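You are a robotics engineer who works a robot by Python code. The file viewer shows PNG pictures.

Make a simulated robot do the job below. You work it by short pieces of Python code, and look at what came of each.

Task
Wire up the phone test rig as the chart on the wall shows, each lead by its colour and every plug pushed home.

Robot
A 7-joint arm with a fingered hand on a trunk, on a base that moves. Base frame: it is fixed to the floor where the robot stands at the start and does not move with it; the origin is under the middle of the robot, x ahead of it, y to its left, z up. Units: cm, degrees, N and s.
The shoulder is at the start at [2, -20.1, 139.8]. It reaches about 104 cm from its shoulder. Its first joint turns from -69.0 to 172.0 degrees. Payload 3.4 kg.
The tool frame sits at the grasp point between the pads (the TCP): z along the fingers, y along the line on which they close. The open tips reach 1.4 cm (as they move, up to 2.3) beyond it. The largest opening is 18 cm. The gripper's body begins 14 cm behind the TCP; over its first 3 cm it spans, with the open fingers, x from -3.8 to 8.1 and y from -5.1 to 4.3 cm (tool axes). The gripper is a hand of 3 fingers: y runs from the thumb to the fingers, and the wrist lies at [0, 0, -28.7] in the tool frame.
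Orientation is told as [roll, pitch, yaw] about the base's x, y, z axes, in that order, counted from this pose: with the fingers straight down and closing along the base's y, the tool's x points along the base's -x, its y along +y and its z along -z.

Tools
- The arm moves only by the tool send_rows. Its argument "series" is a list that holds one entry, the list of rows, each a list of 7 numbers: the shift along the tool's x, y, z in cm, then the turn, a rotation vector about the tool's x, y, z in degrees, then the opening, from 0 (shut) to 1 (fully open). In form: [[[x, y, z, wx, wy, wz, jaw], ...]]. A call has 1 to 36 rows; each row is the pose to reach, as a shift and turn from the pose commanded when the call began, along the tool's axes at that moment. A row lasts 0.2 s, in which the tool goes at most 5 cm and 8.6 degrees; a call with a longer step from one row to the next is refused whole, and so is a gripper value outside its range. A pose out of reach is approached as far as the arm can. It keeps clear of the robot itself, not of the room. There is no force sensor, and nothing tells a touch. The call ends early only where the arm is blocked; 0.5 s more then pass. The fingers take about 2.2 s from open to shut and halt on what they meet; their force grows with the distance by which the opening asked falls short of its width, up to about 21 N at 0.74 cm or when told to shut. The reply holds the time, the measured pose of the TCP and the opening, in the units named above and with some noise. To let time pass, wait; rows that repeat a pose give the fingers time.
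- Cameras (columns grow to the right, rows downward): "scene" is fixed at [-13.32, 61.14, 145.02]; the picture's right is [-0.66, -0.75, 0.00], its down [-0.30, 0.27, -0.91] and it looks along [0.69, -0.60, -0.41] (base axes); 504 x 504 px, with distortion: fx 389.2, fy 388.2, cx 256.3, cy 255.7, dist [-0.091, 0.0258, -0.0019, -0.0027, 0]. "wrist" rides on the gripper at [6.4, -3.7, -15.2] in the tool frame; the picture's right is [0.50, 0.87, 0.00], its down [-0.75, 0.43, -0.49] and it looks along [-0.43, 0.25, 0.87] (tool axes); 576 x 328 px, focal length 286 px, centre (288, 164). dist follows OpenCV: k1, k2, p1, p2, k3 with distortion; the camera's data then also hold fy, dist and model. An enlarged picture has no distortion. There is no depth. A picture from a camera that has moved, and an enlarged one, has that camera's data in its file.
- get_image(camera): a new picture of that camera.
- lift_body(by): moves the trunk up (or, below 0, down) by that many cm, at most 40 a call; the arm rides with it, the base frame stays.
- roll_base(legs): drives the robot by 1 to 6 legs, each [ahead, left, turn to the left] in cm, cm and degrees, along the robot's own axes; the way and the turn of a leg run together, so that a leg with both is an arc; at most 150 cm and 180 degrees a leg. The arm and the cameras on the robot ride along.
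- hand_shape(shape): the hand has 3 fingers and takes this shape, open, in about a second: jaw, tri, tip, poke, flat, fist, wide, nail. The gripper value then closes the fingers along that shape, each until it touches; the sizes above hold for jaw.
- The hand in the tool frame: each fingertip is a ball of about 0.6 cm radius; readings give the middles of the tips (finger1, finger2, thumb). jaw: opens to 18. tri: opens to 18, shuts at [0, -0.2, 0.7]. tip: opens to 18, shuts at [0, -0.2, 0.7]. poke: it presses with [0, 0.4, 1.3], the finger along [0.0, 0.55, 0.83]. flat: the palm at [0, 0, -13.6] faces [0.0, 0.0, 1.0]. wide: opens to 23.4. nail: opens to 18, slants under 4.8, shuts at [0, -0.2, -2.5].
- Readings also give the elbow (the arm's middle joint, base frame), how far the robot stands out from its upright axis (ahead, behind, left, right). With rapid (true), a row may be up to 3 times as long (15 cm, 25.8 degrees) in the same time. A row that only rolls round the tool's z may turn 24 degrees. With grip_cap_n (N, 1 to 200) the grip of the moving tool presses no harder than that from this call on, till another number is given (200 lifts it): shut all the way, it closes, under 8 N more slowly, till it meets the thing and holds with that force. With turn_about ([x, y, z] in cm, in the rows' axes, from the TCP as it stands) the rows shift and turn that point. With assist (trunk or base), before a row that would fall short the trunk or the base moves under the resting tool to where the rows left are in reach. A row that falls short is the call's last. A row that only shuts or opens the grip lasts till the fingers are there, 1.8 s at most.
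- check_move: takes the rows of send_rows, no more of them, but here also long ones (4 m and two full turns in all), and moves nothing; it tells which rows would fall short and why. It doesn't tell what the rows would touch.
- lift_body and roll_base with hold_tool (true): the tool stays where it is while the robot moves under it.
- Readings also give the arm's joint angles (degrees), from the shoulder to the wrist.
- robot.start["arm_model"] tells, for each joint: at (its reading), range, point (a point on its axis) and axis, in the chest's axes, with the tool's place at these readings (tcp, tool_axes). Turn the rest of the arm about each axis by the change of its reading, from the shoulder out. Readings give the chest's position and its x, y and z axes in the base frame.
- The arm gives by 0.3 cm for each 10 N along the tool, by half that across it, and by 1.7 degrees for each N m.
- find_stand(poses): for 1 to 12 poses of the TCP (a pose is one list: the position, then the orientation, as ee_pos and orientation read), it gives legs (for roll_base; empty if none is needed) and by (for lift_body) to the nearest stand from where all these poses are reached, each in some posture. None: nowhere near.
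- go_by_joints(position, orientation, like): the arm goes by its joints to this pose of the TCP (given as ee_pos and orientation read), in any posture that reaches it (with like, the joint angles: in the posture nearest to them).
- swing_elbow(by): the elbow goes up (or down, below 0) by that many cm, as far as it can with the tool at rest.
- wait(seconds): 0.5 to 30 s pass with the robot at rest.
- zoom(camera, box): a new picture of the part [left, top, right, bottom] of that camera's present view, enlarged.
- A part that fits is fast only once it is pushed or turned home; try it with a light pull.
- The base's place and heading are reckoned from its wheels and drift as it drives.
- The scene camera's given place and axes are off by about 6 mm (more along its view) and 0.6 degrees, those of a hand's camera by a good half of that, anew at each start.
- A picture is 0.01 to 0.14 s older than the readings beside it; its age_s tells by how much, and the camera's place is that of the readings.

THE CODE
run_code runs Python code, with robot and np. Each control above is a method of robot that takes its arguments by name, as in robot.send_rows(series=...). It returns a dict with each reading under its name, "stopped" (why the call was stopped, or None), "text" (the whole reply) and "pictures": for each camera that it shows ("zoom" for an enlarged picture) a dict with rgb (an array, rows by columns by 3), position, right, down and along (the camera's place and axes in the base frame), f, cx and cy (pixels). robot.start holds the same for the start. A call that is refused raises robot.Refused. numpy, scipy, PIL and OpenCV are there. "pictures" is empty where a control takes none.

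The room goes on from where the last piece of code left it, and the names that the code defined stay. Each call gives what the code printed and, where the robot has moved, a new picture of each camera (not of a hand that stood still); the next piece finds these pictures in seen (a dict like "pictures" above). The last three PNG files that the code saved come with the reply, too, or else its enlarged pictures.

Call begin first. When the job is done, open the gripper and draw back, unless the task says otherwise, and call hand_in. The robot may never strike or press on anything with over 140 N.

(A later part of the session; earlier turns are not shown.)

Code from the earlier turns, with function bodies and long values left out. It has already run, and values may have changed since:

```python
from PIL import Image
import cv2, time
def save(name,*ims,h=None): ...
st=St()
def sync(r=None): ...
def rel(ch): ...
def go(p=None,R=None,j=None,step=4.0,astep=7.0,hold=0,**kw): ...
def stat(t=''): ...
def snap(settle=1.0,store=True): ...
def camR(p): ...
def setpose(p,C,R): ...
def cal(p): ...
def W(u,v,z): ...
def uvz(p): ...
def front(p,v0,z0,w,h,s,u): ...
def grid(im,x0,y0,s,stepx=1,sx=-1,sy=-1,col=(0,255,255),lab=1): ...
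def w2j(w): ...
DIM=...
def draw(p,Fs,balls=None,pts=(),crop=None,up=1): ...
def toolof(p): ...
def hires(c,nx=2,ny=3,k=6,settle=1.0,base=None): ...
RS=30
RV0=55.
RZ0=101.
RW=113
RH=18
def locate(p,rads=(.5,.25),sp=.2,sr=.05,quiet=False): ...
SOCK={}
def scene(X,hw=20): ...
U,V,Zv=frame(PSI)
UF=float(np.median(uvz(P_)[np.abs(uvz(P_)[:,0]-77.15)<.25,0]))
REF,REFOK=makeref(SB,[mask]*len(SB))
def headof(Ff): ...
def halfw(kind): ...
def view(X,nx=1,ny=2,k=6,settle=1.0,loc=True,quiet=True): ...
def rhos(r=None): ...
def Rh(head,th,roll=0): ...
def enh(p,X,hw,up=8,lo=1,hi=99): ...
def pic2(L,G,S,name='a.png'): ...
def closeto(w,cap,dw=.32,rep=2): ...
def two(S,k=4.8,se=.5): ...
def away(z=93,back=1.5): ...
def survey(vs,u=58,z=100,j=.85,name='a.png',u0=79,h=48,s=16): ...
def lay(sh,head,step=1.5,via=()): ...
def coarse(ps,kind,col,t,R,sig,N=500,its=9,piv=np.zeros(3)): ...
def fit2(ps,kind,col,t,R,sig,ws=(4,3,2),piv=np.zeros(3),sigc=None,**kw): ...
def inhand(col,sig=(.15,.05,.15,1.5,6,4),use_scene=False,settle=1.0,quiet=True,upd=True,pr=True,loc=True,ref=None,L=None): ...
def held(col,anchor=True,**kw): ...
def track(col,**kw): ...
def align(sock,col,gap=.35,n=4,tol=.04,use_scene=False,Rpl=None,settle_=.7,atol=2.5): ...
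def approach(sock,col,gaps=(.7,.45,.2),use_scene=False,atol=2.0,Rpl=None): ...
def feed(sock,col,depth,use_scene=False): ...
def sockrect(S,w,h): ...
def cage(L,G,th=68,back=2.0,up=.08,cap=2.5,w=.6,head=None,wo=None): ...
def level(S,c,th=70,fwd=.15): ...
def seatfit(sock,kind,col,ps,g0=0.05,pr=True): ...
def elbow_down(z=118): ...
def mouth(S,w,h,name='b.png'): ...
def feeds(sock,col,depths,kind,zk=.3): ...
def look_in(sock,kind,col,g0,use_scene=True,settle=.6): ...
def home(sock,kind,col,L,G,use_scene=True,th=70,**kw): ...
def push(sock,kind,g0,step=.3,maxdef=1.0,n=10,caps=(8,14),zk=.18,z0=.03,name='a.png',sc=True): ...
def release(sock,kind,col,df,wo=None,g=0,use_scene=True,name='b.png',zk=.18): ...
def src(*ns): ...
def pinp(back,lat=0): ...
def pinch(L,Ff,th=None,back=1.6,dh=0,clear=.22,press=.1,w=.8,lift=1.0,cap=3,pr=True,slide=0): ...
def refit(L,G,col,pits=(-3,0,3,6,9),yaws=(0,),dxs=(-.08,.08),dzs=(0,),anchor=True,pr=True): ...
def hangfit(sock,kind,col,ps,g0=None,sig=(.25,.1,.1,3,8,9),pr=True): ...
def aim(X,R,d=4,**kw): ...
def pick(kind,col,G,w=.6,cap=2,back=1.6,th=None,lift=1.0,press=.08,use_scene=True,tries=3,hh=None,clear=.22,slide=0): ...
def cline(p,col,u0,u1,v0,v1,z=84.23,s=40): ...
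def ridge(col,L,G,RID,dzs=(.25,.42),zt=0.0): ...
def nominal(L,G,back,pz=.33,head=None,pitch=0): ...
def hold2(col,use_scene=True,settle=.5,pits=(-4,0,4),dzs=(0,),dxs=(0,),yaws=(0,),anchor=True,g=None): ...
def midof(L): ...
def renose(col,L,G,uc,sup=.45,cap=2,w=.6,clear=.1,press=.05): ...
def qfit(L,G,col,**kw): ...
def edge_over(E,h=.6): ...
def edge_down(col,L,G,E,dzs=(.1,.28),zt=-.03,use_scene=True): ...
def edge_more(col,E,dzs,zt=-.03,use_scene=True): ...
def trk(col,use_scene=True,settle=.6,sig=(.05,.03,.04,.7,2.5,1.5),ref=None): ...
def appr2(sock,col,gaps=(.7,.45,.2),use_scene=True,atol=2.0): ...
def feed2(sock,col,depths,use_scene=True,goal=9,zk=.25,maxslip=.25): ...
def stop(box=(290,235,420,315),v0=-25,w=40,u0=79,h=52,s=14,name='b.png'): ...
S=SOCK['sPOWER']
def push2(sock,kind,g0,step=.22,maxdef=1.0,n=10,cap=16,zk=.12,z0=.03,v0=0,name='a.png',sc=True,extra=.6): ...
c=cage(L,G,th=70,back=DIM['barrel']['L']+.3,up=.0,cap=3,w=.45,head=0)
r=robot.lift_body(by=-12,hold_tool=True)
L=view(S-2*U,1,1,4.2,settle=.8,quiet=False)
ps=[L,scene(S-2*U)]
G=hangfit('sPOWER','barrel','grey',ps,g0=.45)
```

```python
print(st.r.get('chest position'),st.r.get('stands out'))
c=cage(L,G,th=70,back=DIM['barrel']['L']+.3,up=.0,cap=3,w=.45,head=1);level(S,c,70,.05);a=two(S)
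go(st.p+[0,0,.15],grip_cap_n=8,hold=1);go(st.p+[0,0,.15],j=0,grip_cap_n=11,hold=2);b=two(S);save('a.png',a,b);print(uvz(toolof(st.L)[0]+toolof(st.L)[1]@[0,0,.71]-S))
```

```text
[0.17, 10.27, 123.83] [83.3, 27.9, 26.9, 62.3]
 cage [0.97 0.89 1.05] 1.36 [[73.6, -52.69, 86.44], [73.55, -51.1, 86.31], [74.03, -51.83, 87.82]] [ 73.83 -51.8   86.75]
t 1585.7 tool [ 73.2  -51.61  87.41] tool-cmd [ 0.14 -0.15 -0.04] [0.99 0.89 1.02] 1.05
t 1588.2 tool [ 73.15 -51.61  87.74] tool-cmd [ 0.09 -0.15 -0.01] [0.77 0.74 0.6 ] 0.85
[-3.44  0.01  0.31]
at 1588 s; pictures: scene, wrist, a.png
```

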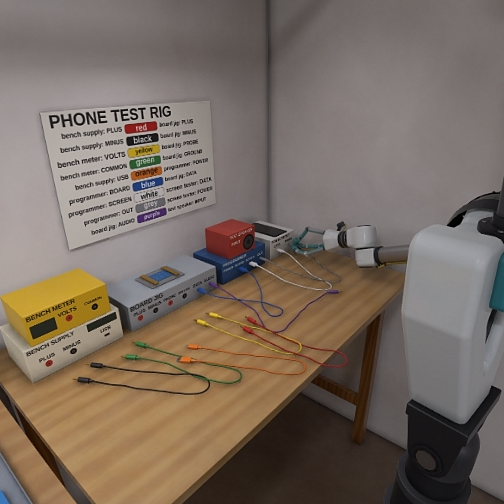

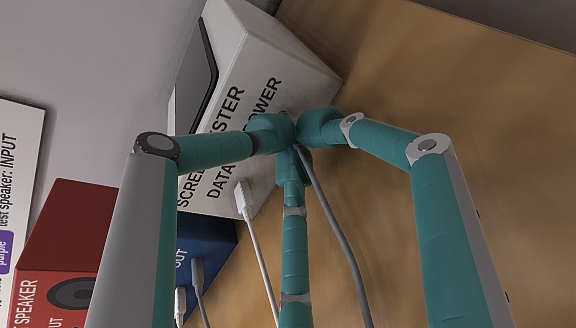

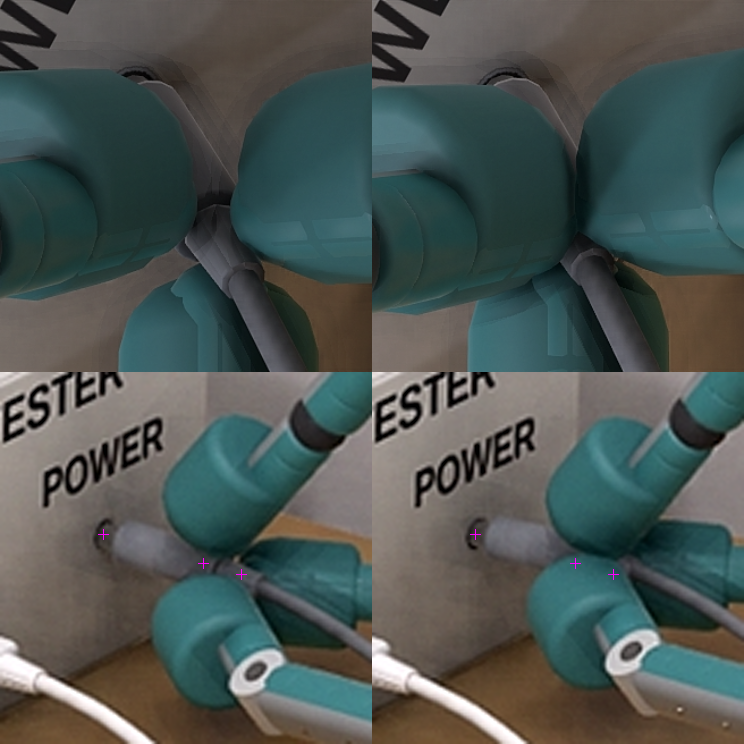

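```python
def push3(sock,kind,adv=(.25,.5,.7,.9,1.1,1.3,1.5),z0=0,zk=.15,vk=.1,maxdef=1.0,name='a.png',sc=True,maxlat=.22):
    S=SOCK[sock];ims=[];p0=st.p.copy();give=0;a0=None
    for d in adv:
        go(p0+d*U+Zv*(z0+zk*give)+V*vk*give,step=.12,hold=1,tol=1.5);L=view(S-2.0*U,1,1,4.6,settle=.5);tp,tR=toolof(L)
        gv=uvz(st.p+st.coff-tp);give=max(0,gv[0]);cen=uvz(tp+tR@[0,0,.71]-S)
        print(f" push {d} give {gv} centre {cen}",rhos())
        im=[cv2.resize(L['rgb'][:,124:452],(300,300))]
        if sc: im.append(draw(enh(scene(S-2*U),S-2.0*U,50,3,1,99.5),[],pts=[S-d*U for d in (0,DIM[kind]['L'],DIM[kind]['L']+1)]))
        ims.append(np.vstack(im))
        if give>maxdef or cen[0]>-DIM[kind]['L']+.25 or abs(cen[1])>maxlat: break
    if name: save(name,*(ims if len(ims)<=5 else [ims[k] for k in np.linspace(0,len(ims)-1,5).astype(int)]))
    return give
give=push3('sPOWER','barrel',z0=-.15)
```

```text
push 0.25 give [ 0.23  0.11 -0.06] centre [-3.39 -0.1   0.21] [0.77 0.74 0.54]
 push 0.5 give [ 0.33  0.14 -0.06] centre [-3.24 -0.11  0.24] [0.77 0.81 0.36]
 push 0.7 give [ 0.42  0.1  -0.07] centre [-3.13 -0.07  0.27] [0.77 0.81 0.36]
 push 0.9 give [ 0.33  0.06 -0.05] centre [-2.83 -0.02  0.26] [0.77 0.81 0.36]
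 push 1.1 give [ 0.45  0.07 -0.04] centre [-2.76 -0.04  0.24] [0.77 0.81 0.36]
 push 1.3 give [ 0.59  0.08 -0.06] centre [-2.7  -0.03  0.28] [0.8  0.81 0.3 ]
 push 1.5 give [ 0.73  0.11 -0.1 ] centre [-2.64 -0.05  0.33] [0.88 0.81 0.17]
at 1598 s; pictures: scene, wrist, a.png
```

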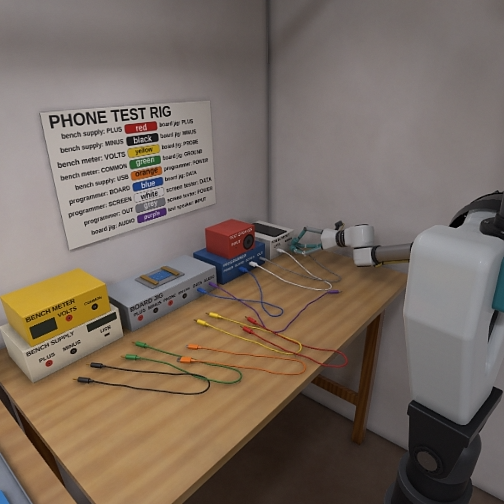

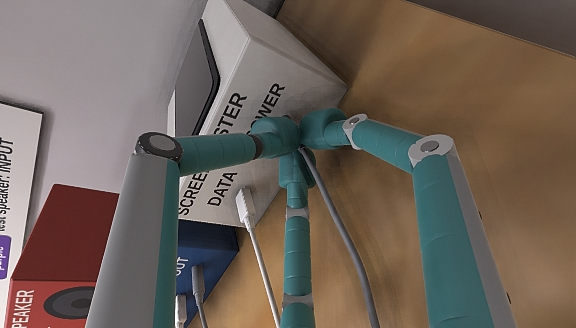

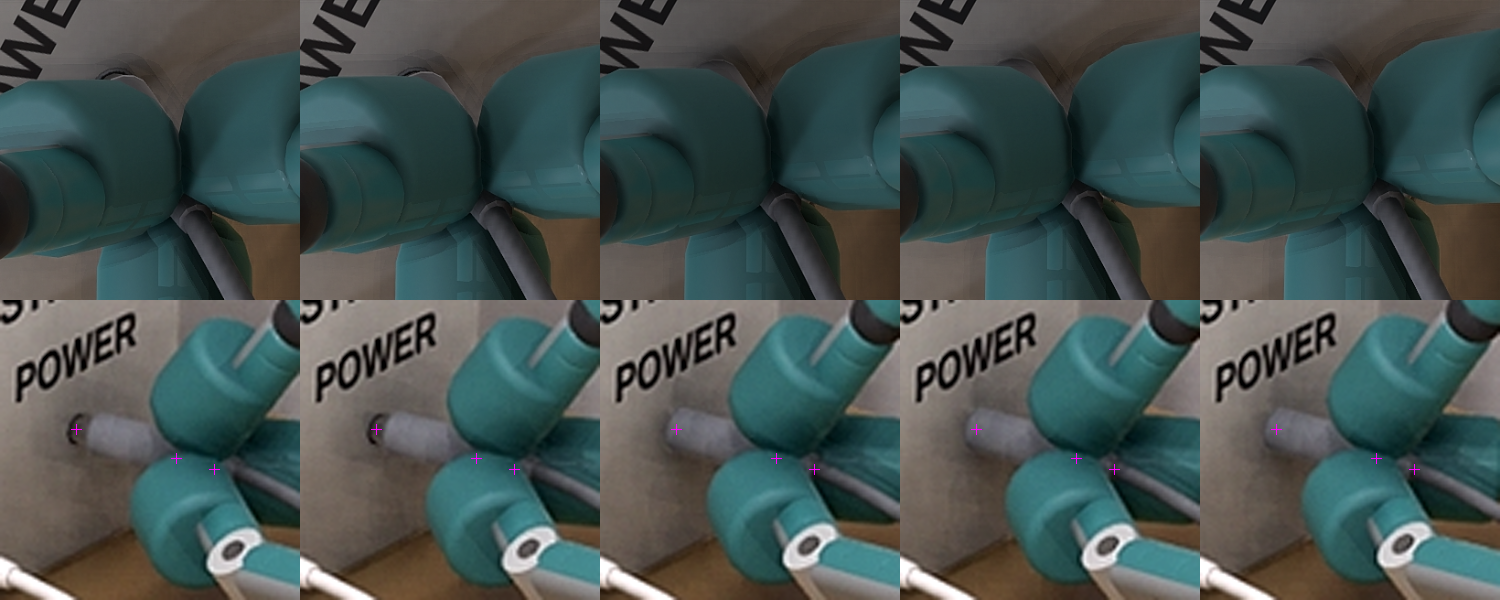

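```python
go(st.p-[0,0,.1],hold=1);L,G=release('sPOWER','barrel','grey',give)
```

```text
seat gap -0.087 sh [ 77.34 -51.6   87.2 ] head 0.0 pitch 0.6 roll -0.0 n [122, 30] inl [0.92, 0.87] sd [0.05 0.02 0.02 0.01 0.58 0.44]
at 1602 s; pictures: scene, wrist, b.png
```

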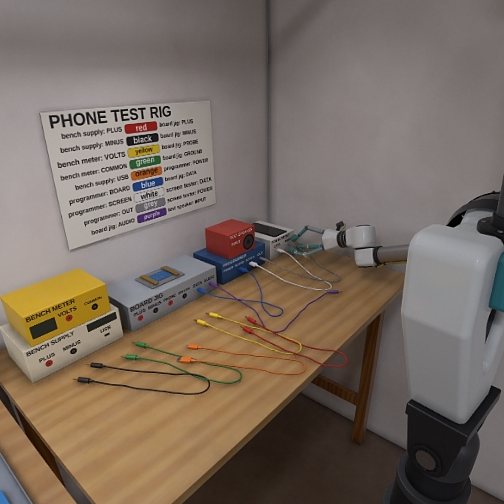

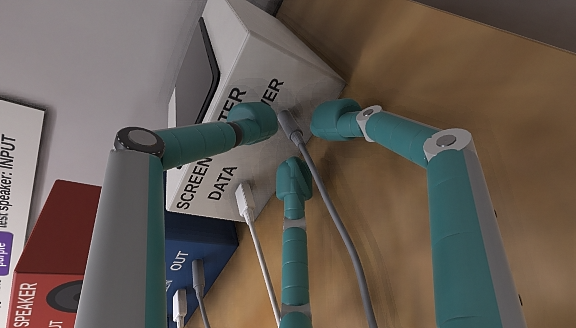

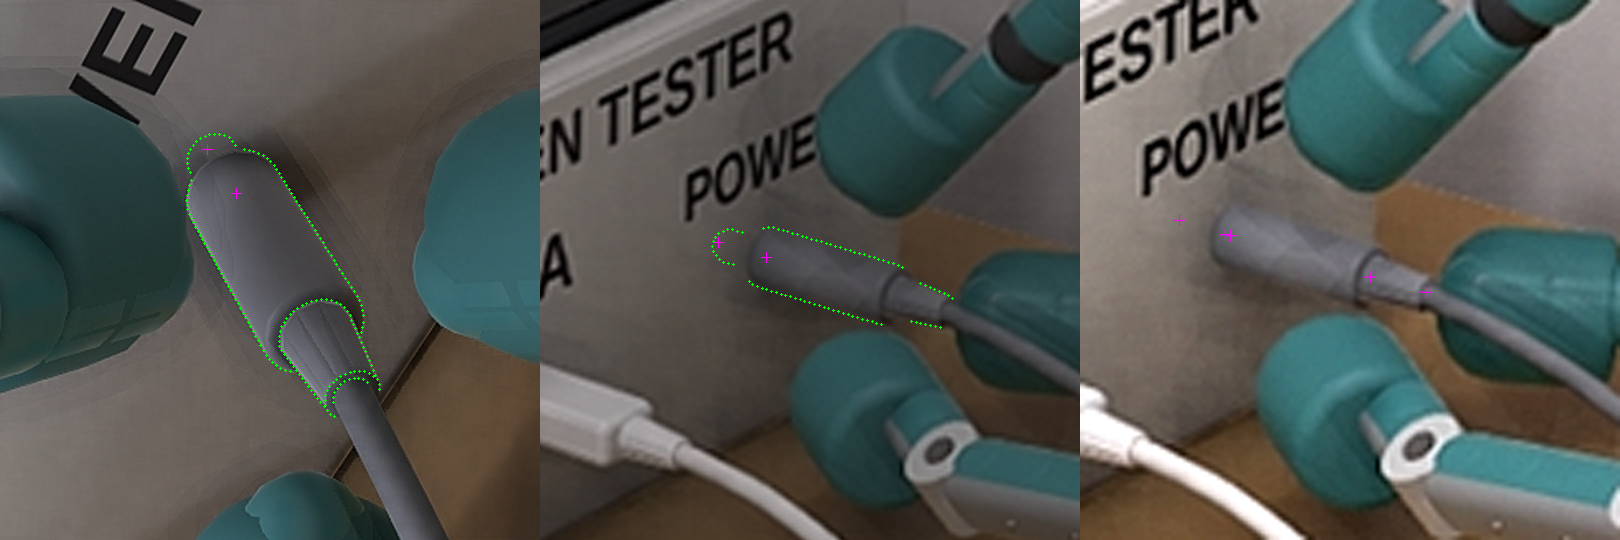

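```python
def home2(sock,kind,col,L,G,use_scene=True,th=70,up=.16,cap=11,maxdef=.75,adv=None,back=.3,zk=.12):
    S=SOCK[sock];c=cage(L,G,th=th,back=DIM[kind]['L']+back,up=.0,cap=3,w=.45,head=np.clip(headof(G),-3,3)/2);level(S,c,th,.05)
    go(st.p+[0,0,up],grip_cap_n=8,hold=1);go(j=0,grip_cap_n=cap,hold=2)
    adv=adv or tuple(np.round(np.arange(.3,max(0,G['gap'])+1.5,.25),2))
    give=push3(sock,kind,adv=adv,maxdef=maxdef,sc=use_scene,zk=zk);return release(sock,kind,col,give,use_scene=use_scene)
def visit(sock,kind,col,use_scene=True,g=0.0):
    S=SOCK[sock];R=Rh(0,70);tg=S-(DIM[kind]['L']+1.0)*U+.3*Zv-R@[0,0,.71];wo=2*halfw(kind)+1.5
    if np.linalg.norm(st.p-tg)>1.5:
        p=st.p+W(-1,0,0);p[2]=max(p[2],st.p[2]+2.5);go(p,step=1);h=max(tg[2]+3.5,min(p[2],tg[2]+8));q=tg-U;q[2]=h;p[2]=max(p[2],h);go(p,step=2);go(q,R,j=w2j(wo),step=2.5,astep=5)
    go(tg,R,j=w2j(wo),step=1);L,G=look_in(sock,kind,col,g,use_scene,settle=1);return L,G
L,G=visit('sDATA','C','white');S=SOCK['sDATA'];pic2(L,G,S,'c.png')
L,G=home2('sDATA','C','white',L,G)
```

```text
seat gap 0.067 sh [ 77.19 -44.58  87.2 ] head -2.0 pitch 1.0 roll -0.1 n [106, 48] inl [0.94, 1.0] sd [0.04 0.02 0.02 1.23 0.65 0.45]
 cage [0.89 0.7  0.92] 1.04 [[74.11, -45.25, 86.77], [74.18, -43.81, 86.82], [74.56, -44.44, 87.97]] [ 74.36 -44.48  87.16]
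 push 0.3 give [0.4  0.06 0.04] centre [-2.95 -0.06  0.12] [0.74 0.74 0.56]
 push 0.55 give [0.61 0.08 0.09] centre [-2.9  -0.04  0.12] [0.87 0.82 0.56]
 push 0.8 give [0.82 0.1  0.11] centre [-2.87 -0.04  0.12] [0.87 0.82 0.5 ]
seat gap 0.021 sh [ 77.23 -44.6   87.21] head -0.2 pitch 0.3 roll 0.2 n [117, 45] inl [0.93, 1.0] sd [0.03 0.01 0.02 1.22 0.58 0.39]
at 1623 s; pictures: scene, wrist, c.png, a.png, b.png
```

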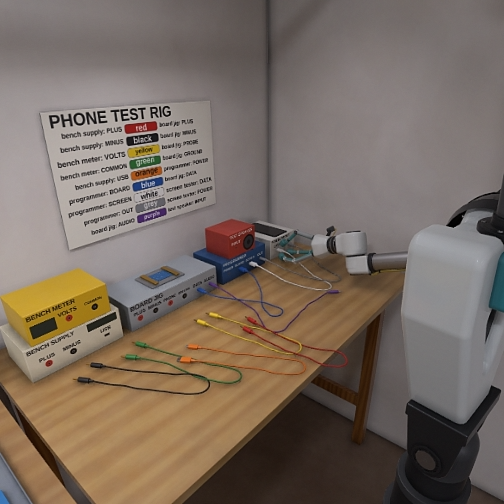

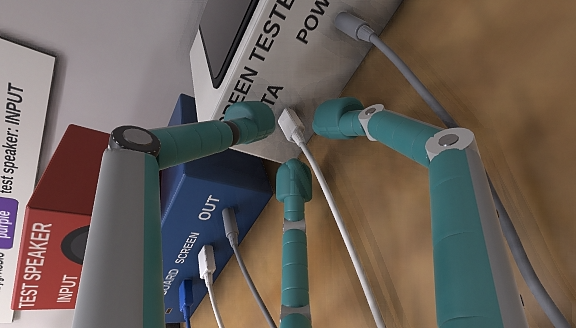

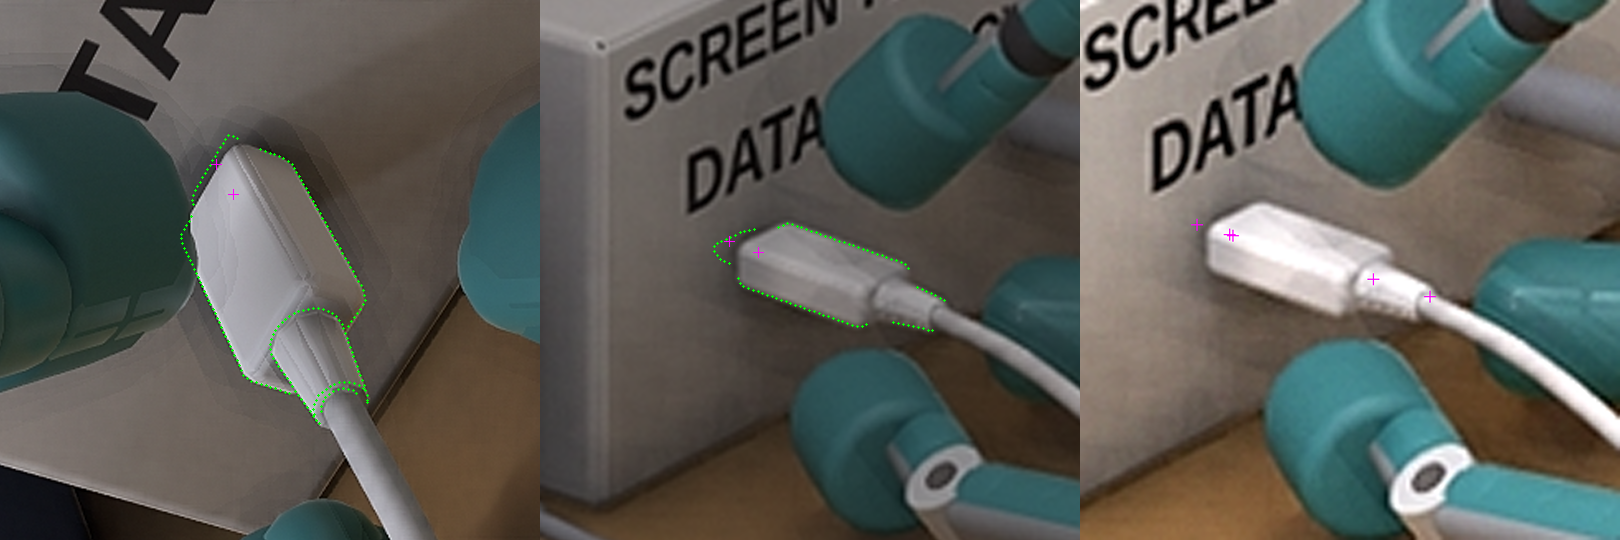

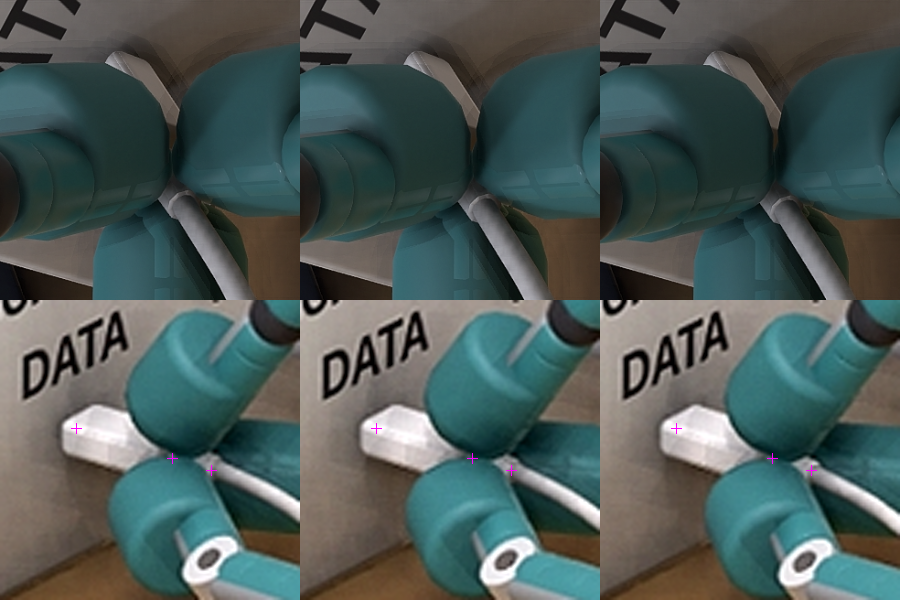

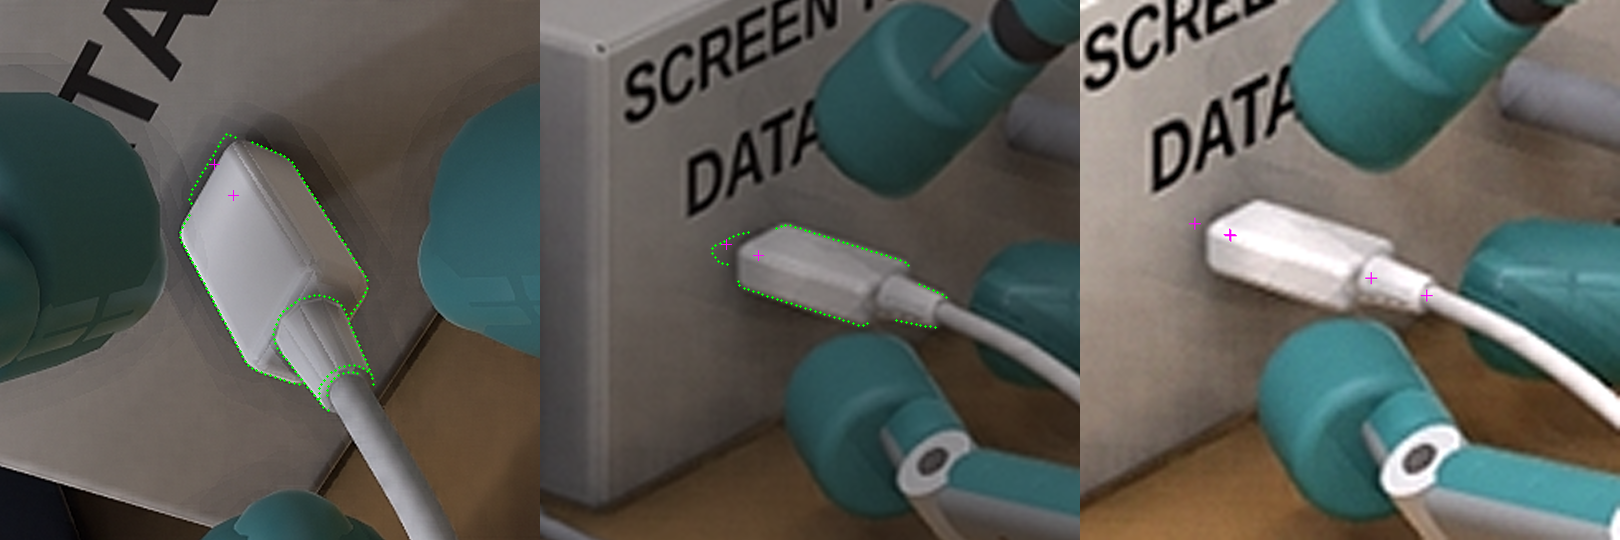

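```python
L,G=visit('pSCREEN','A','white');L,G=home2('pSCREEN','A','white',L,G,up=.2)
import shutil;shutil.copy('b.png','c.png')
L,G=visit('pBOARD','A','blue');L,G=home2('pBOARD','A','blue',L,G,up=.2)
```

```text
seat gap 0.051 sh [ 77.2 -29.3  87.2] head -0.1 pitch 1.3 roll 0.5 n [114, 52] inl [0.95, 1.0] sd [0.04 0.01 0.02 1.16 0.68 0.43]
 cage [0.83 0.94 1.03] 0.98 [[74.06, -29.88, 86.55], [73.93, -28.55, 86.62], [74.55, -29.32, 88.1]] [ 74.35 -29.29  87.14]
 push 0.3 give [ 0.41 -0.    0.08] centre [-2.97  0.    0.12] [0.98 0.8  0.54]
 push 0.55 give [0.63 0.04 0.12] centre [-2.93  0.    0.13] [1.04 0.86 0.42]
 push 0.8 give [0.83 0.05 0.11] centre [-2.89  0.01  0.16] [1.04 0.86 0.23]
seat gap 0.031 sh [ 77.22 -29.29  87.21] head -0.1 pitch 1.4 roll 0.2 n [120, 48] inl [0.96, 1.0] sd [0.03 0.01 0.02 1.07 0.6  0.39]
seat gap 0.04 sh [ 77.21 -23.86  87.2 ] head -0.2 pitch 1.6 roll 0.2 n [120, 50] inl [0.94, 0.98] sd [0.03 0.01 0.02 1.07 0.62 0.41]
 cage [0.78 0.98 0.92] 0.9 [[74.18, -24.48, 86.67], [74.15, -23.03, 86.66], [74.65, -23.88, 88.01]] [ 74.36 -23.85  87.12]
 push 0.3 give [ 0.39 -0.    0.05] centre [-2.94  0.    0.15] [0.91 0.98 0.43]
 push 0.55 give [0.6  0.03 0.08] centre [-2.9   0.01  0.16] [0.91 0.98 0.43]
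 push 0.8 give [0.81 0.05 0.12] centre [-2.86  0.01  0.15] [0.98 1.09 0.28]
seat gap 0.021 sh [ 77.23 -23.85  87.2 ] head -0.3 pitch 1.7 roll 0.1 n [130, 48] inl [0.92, 0.98] sd [0.03 0.01 0.02 1.05 0.54 0.38]
at 1666 s; pictures: scene, wrist, c.png, a.png, b.png
```

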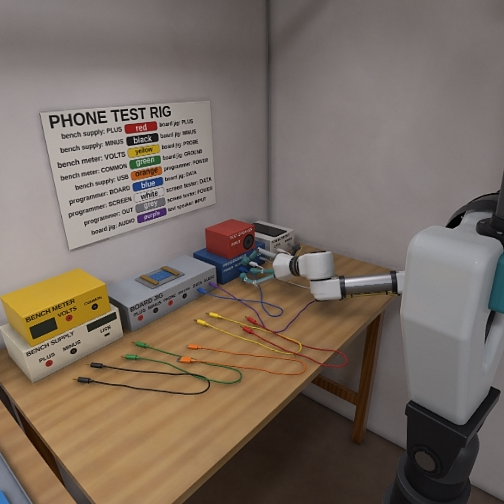

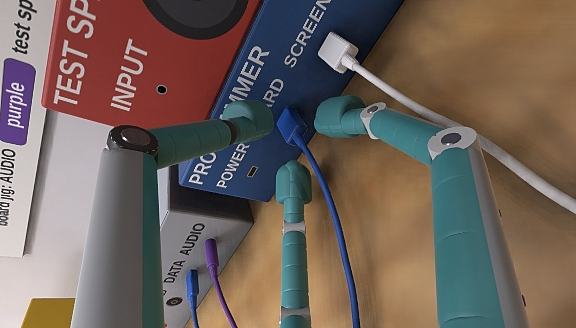

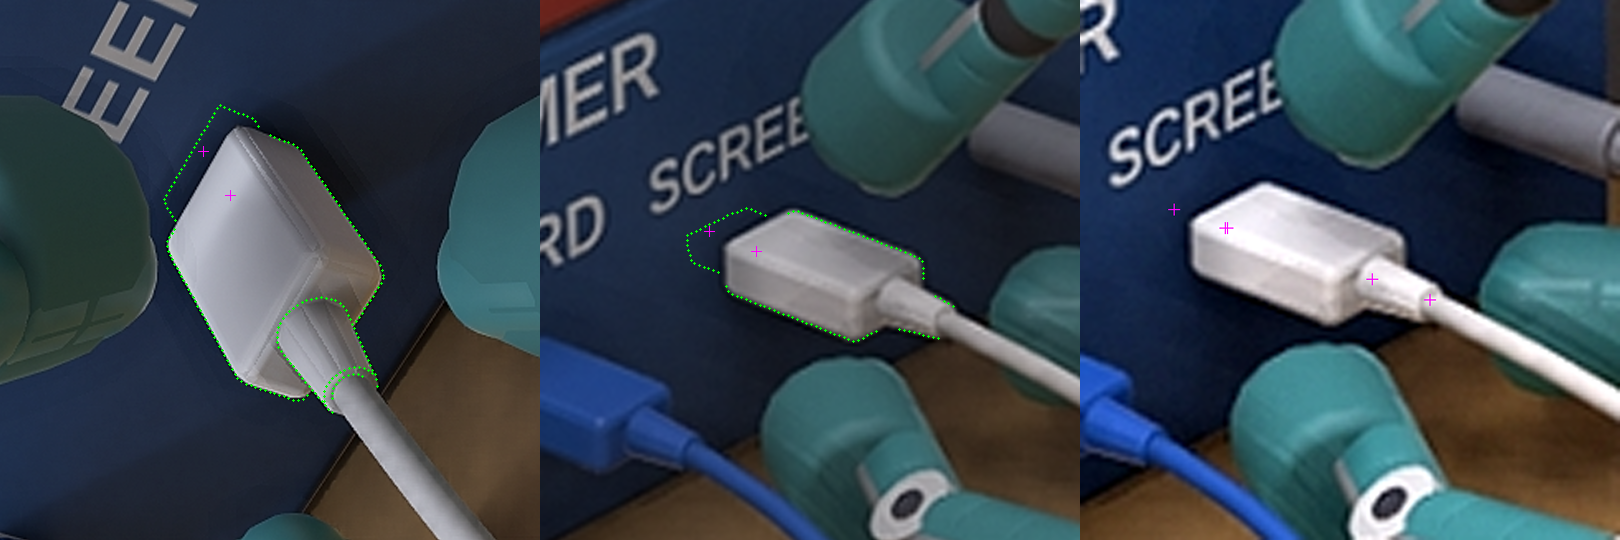

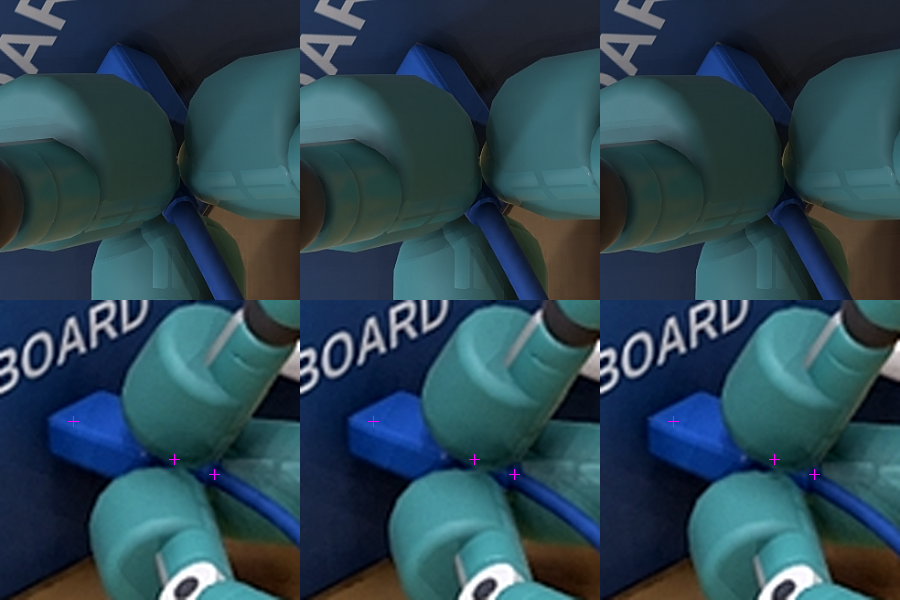

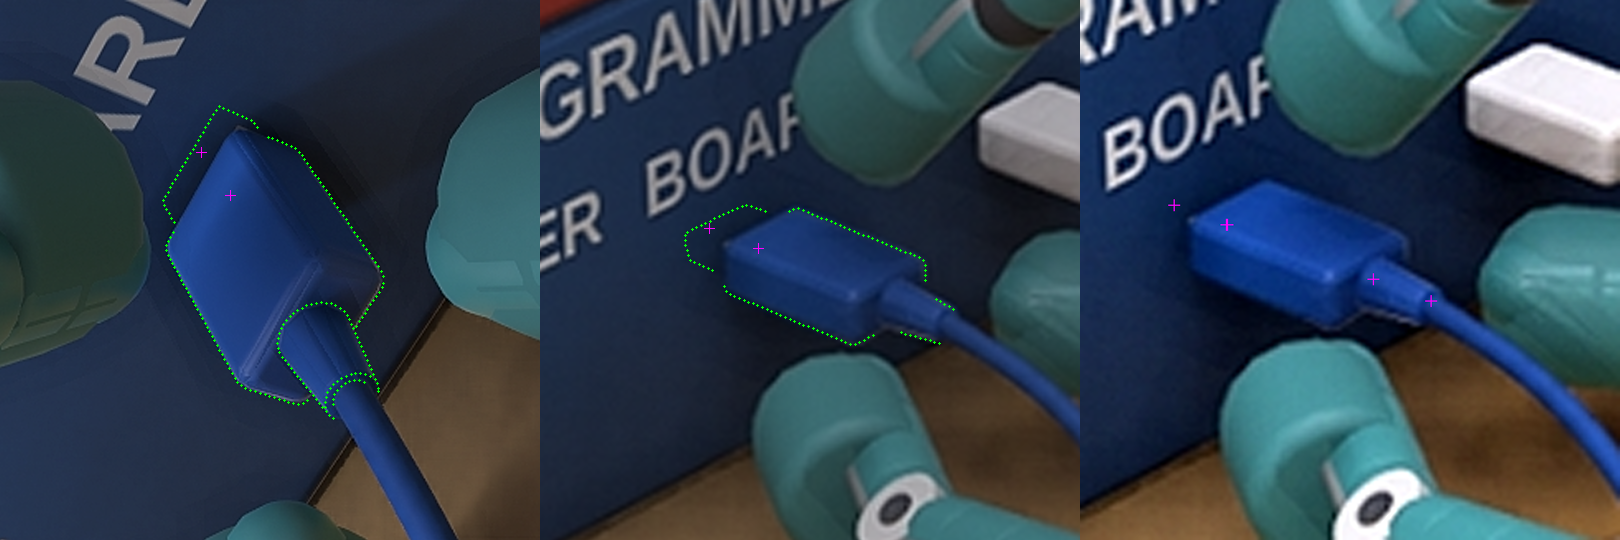

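```python
away();go(W(62,-12,96),Rh(0,50),step=3);stat()
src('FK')
print(st.r['chest position'],st.r['chest axes'])
for nm,(u,v,z,hd,th) in dict(orC=(58.5,11.5,85,30,57),orA=(56.5,16.5,85,30,57),gr1=(69.5,21,85,25,57),gr2=(66.5,24.5,85,25,57),bk1=(68.5,30.5,85,20,57),bk2=(66.5,34.5,85,20,57),jP=(74.3,15.7,87.2,0,70),jP2=(74.3,15.7,87.2,0,57),usb=(74.3,26,87.2,0,70),mi=(74.3,35,87.2,0,70),pl=(74.3,41.5,87.2,0,70),com=(74.3,27.5,96.2,0,70),vo=(74.3,34,96.2,0,70),inp=(74.3,-22.6,95.2,0,70)).items():
    r=robot.check_move(series=[rel([(W(u,v,z+4),Rh(hd,th),.1),(W(u,v,z),Rh(hd,th),.1)])]);print(nm,r['text'].split('\n')[0][:170])
```

```text
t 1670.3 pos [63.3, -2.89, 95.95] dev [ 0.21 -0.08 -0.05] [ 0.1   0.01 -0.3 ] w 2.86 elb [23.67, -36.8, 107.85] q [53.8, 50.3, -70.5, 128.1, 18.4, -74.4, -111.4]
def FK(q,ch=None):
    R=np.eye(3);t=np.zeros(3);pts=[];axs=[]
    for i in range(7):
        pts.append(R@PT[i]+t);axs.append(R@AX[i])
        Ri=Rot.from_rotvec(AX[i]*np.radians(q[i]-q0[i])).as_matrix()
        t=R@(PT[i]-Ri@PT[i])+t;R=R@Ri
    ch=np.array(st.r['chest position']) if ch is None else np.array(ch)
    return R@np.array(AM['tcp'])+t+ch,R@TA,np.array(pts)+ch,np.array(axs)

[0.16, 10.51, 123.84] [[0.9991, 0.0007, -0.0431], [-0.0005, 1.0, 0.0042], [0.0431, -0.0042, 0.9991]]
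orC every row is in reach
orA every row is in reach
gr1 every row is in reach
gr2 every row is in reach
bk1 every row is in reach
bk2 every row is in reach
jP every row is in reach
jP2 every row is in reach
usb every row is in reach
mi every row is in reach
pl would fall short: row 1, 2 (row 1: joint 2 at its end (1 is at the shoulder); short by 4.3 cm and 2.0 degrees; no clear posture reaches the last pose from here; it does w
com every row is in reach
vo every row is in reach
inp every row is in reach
at 1670 s; pictures: scene, wrist
```

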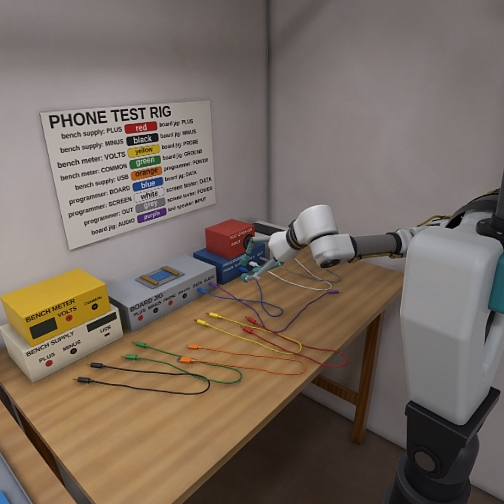

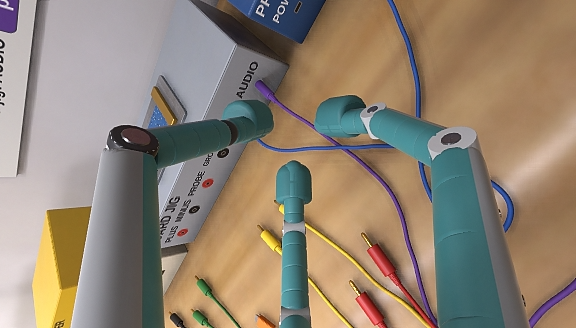

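```python
r=robot.lift_body(by=12,hold_tool=True);print(r['stopped']);sync(robot.wait(seconds=1));stat()
P=survey([-22,-4,12,28],u=54,z=106,j=.9,s=14);stat()
```

```text
None
 t 1673.6 pos [63.28, -2.88, 95.88] dev [0. 0. 0.] [0. 0. 0.] w 2.86 elb [20.46, -35.07, 115.26] q [42.2, 47.3, -74.8, 115.6, 5.1, -62.0, -107.6]
 t 1686.0 pos [49.15, 35.6, 105.7] dev [-0.18  0.01 -0.3 ] [-0.03  0.2   0.5 ] w 16.01 elb [36.5, -2.25, 122.5] q [69.6, -5.4, -86.9, 103.7, 40.6, -102.3, -87.8]
at 1686 s; pictures: scene, wrist, a.png
```

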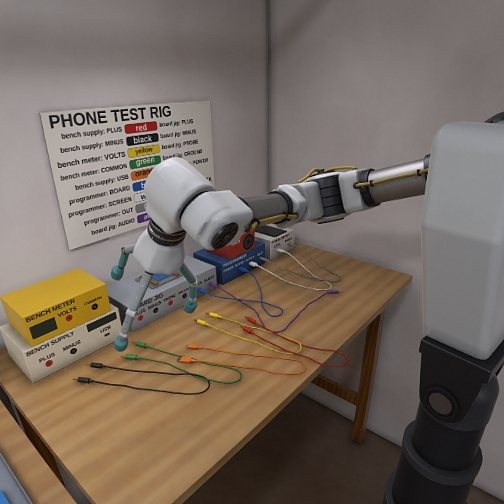

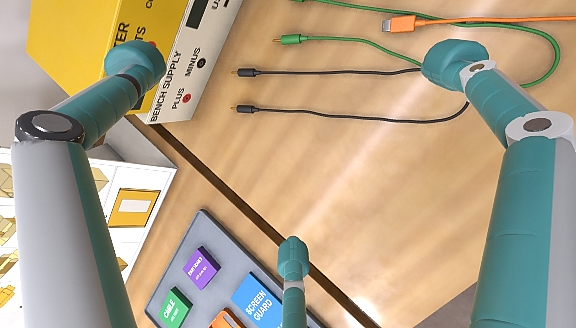

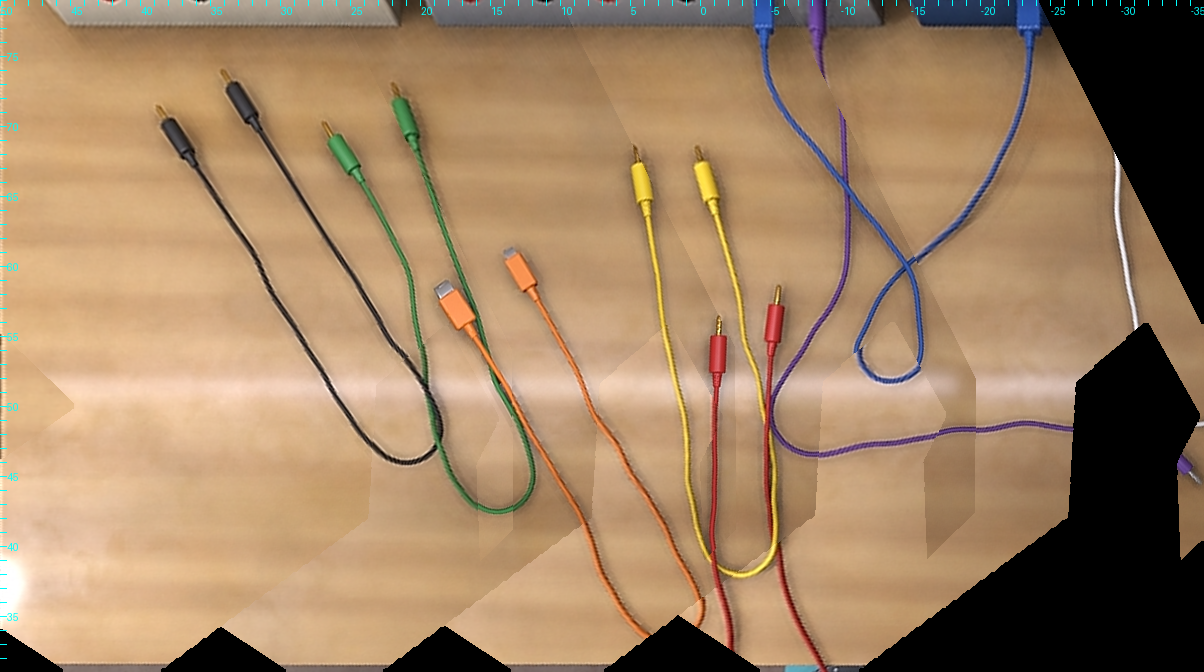

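```python
print(RS,RV0,RZ0,RW,RH,REF.shape)
Image.fromarray(grid(np.ascontiguousarray(REF[:,:int(45*RS)]),55,101,RS,lab=2)).save('a.png')
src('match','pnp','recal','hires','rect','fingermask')
```

```text
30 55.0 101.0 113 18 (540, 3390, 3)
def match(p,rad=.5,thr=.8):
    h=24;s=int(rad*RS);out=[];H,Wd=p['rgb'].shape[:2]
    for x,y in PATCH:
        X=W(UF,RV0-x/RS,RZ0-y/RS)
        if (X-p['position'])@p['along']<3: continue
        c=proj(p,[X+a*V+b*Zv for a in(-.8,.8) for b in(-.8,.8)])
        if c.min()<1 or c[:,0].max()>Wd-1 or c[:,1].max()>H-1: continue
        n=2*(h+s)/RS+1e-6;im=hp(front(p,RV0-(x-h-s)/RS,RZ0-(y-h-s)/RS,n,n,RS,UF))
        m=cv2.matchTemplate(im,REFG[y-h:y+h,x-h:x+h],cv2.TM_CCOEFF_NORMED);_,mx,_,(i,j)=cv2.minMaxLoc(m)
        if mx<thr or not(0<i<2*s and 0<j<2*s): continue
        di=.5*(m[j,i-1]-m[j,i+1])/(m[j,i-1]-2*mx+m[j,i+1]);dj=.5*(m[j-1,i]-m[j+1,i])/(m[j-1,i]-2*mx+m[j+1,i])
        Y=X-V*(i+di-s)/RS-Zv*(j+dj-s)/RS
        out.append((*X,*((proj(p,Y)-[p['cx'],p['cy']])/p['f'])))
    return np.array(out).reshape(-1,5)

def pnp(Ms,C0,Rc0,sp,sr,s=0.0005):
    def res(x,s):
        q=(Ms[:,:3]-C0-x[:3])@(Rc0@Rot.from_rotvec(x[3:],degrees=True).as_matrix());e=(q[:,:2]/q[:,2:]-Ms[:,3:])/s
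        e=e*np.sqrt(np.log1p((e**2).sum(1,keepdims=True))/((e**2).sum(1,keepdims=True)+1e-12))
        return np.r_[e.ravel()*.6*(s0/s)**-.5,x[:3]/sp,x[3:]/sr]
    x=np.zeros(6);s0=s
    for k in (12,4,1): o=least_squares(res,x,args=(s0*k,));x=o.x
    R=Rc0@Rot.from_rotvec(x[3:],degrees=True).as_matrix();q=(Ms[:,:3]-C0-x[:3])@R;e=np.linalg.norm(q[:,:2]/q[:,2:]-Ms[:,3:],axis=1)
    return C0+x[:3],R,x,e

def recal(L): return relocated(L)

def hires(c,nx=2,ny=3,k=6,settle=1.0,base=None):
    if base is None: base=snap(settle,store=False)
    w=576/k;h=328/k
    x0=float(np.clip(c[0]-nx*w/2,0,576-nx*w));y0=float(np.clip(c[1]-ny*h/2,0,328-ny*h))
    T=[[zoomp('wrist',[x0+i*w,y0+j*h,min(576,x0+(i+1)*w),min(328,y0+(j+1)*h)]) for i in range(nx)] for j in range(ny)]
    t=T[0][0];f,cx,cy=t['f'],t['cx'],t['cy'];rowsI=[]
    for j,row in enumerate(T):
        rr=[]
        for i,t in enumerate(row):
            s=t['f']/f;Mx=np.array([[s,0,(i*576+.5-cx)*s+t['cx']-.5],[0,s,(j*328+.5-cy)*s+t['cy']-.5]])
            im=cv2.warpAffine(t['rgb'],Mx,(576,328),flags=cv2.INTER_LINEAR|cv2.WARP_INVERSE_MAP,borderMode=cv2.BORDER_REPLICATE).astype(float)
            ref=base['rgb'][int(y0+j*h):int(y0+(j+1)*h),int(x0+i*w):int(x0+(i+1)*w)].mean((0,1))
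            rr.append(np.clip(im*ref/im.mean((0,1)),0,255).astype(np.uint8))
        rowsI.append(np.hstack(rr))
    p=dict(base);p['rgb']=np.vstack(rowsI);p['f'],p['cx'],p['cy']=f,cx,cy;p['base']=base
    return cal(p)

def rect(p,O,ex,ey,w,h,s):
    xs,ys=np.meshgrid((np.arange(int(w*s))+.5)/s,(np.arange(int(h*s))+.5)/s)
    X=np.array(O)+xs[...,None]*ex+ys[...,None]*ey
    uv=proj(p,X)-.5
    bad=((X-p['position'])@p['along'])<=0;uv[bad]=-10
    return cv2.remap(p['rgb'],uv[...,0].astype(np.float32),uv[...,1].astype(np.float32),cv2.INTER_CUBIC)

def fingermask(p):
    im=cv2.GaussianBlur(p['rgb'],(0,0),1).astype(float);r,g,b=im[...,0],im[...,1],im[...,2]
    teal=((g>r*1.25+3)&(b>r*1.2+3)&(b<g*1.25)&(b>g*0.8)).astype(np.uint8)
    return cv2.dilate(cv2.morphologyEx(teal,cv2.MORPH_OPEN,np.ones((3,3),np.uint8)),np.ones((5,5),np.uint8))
at 1686 s; pictures: a.png
```

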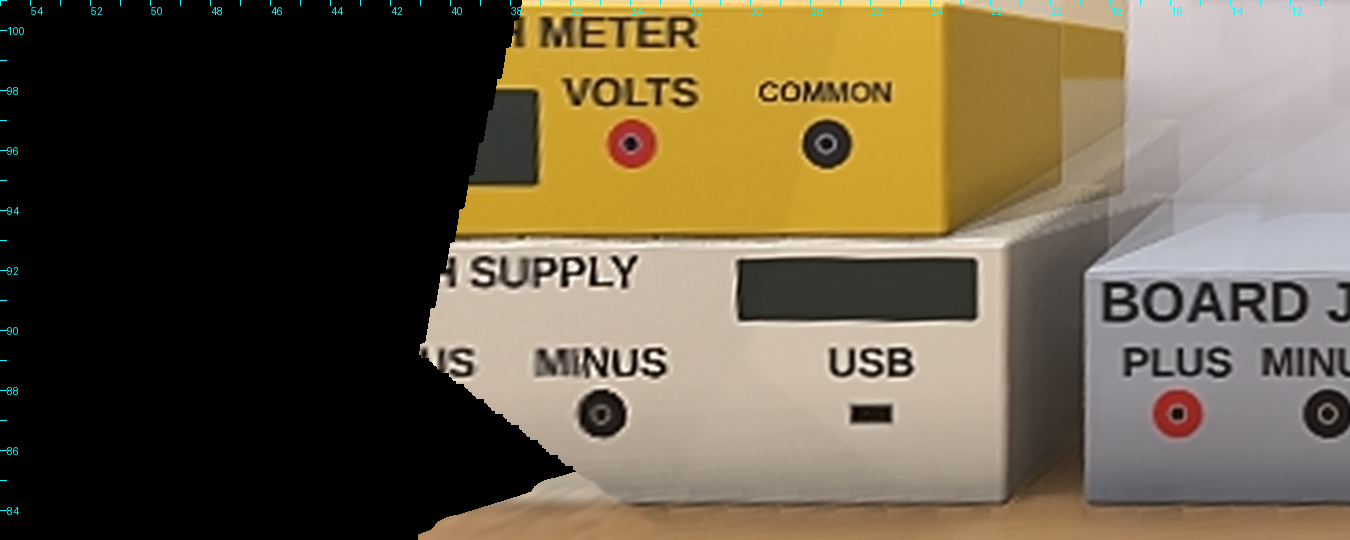

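```python
NV=[]
for (u,v,z,th) in ((64,30,97,58),(66,33,93,62),(66,24,93,62),(67,22,99,66),(66,13,93,62),(60,8,96,55),(68,4,93,62)):
    go(W(u,v,z),Rh(0,th),j=.9,step=3,astep=5);b=snap(1.2,False);Lh=hires(np.array([288,164]),2,2,2,base=b);q=cal(b);q2=locate(q,quiet=False,sr=.04);NV.append((Lh,q,q2));print(st.r['elbow'],st.r['joint angles'])
ims=[grid(front(setpose(Lh,q2['position'],camR(q2)),48,102,40,19,18,UF),48,102,18,lab=4) for Lh,q,q2 in NV]
Image.fromarray(np.vstack([np.hstack(ims[0:2]),np.hstack(ims[2:4]),np.hstack(ims[4:6])])).save('a.png')
```

```text
locate: too few 0
[34.08, -0.56, 118.37] [64.2, -8.6, -109.5, 82.8, 6.2, -82.2, -75.3]
locate: too few 0
[31.55, 3.61, 116.4] [60.1, -14.9, -114.3, 67.7, 1.2, -75.2, -70.8]
loc n 9 inl 7 med px 0.08 shift [-0.  0.  0.] rot [-0. -0.  0.]
[34.08, -5.02, 116.86] [62.7, -1.6, -114.4, 82.2, -2.1, -76.5, -69.5]
loc n 54 inl 54 med px 0.04 shift [-0.04 -0.04 -0.01] rot [0. 0. 0.]
[35.39, -7.45, 119.19] [66.3, 2.1, -112.3, 89.2, -3.6, -80.0, -71.3]
loc n 93 inl 93 med px 0.04 shift [ 0.01  0.02 -0.01] rot [ 0.   -0.01  0.01]
[34.48, -14.92, 118.34] [64.8, 13.3, -115.4, 93.7, -6.7, -73.7, -68.4]
loc n 112 inl 112 med px 0.04 shift [ 0.01  0.07 -0.01] rot [-0.   -0.01  0.01]
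[33.97, -21.68, 120.8] [68.0, 23.7, -113.6, 112.4, 0.3, -79.4, -73.5]
loc n 138 inl 136 med px 0.04 shift [0.   0.02 0.02] rot [-0.   -0.01  0.01]
[33.37, -22.61, 119.72] [66.4, 24.4, -115.1, 96.3, -9.8, -65.4, -68.3]
at 1705 s; pictures: scene, wrist, a.png
```

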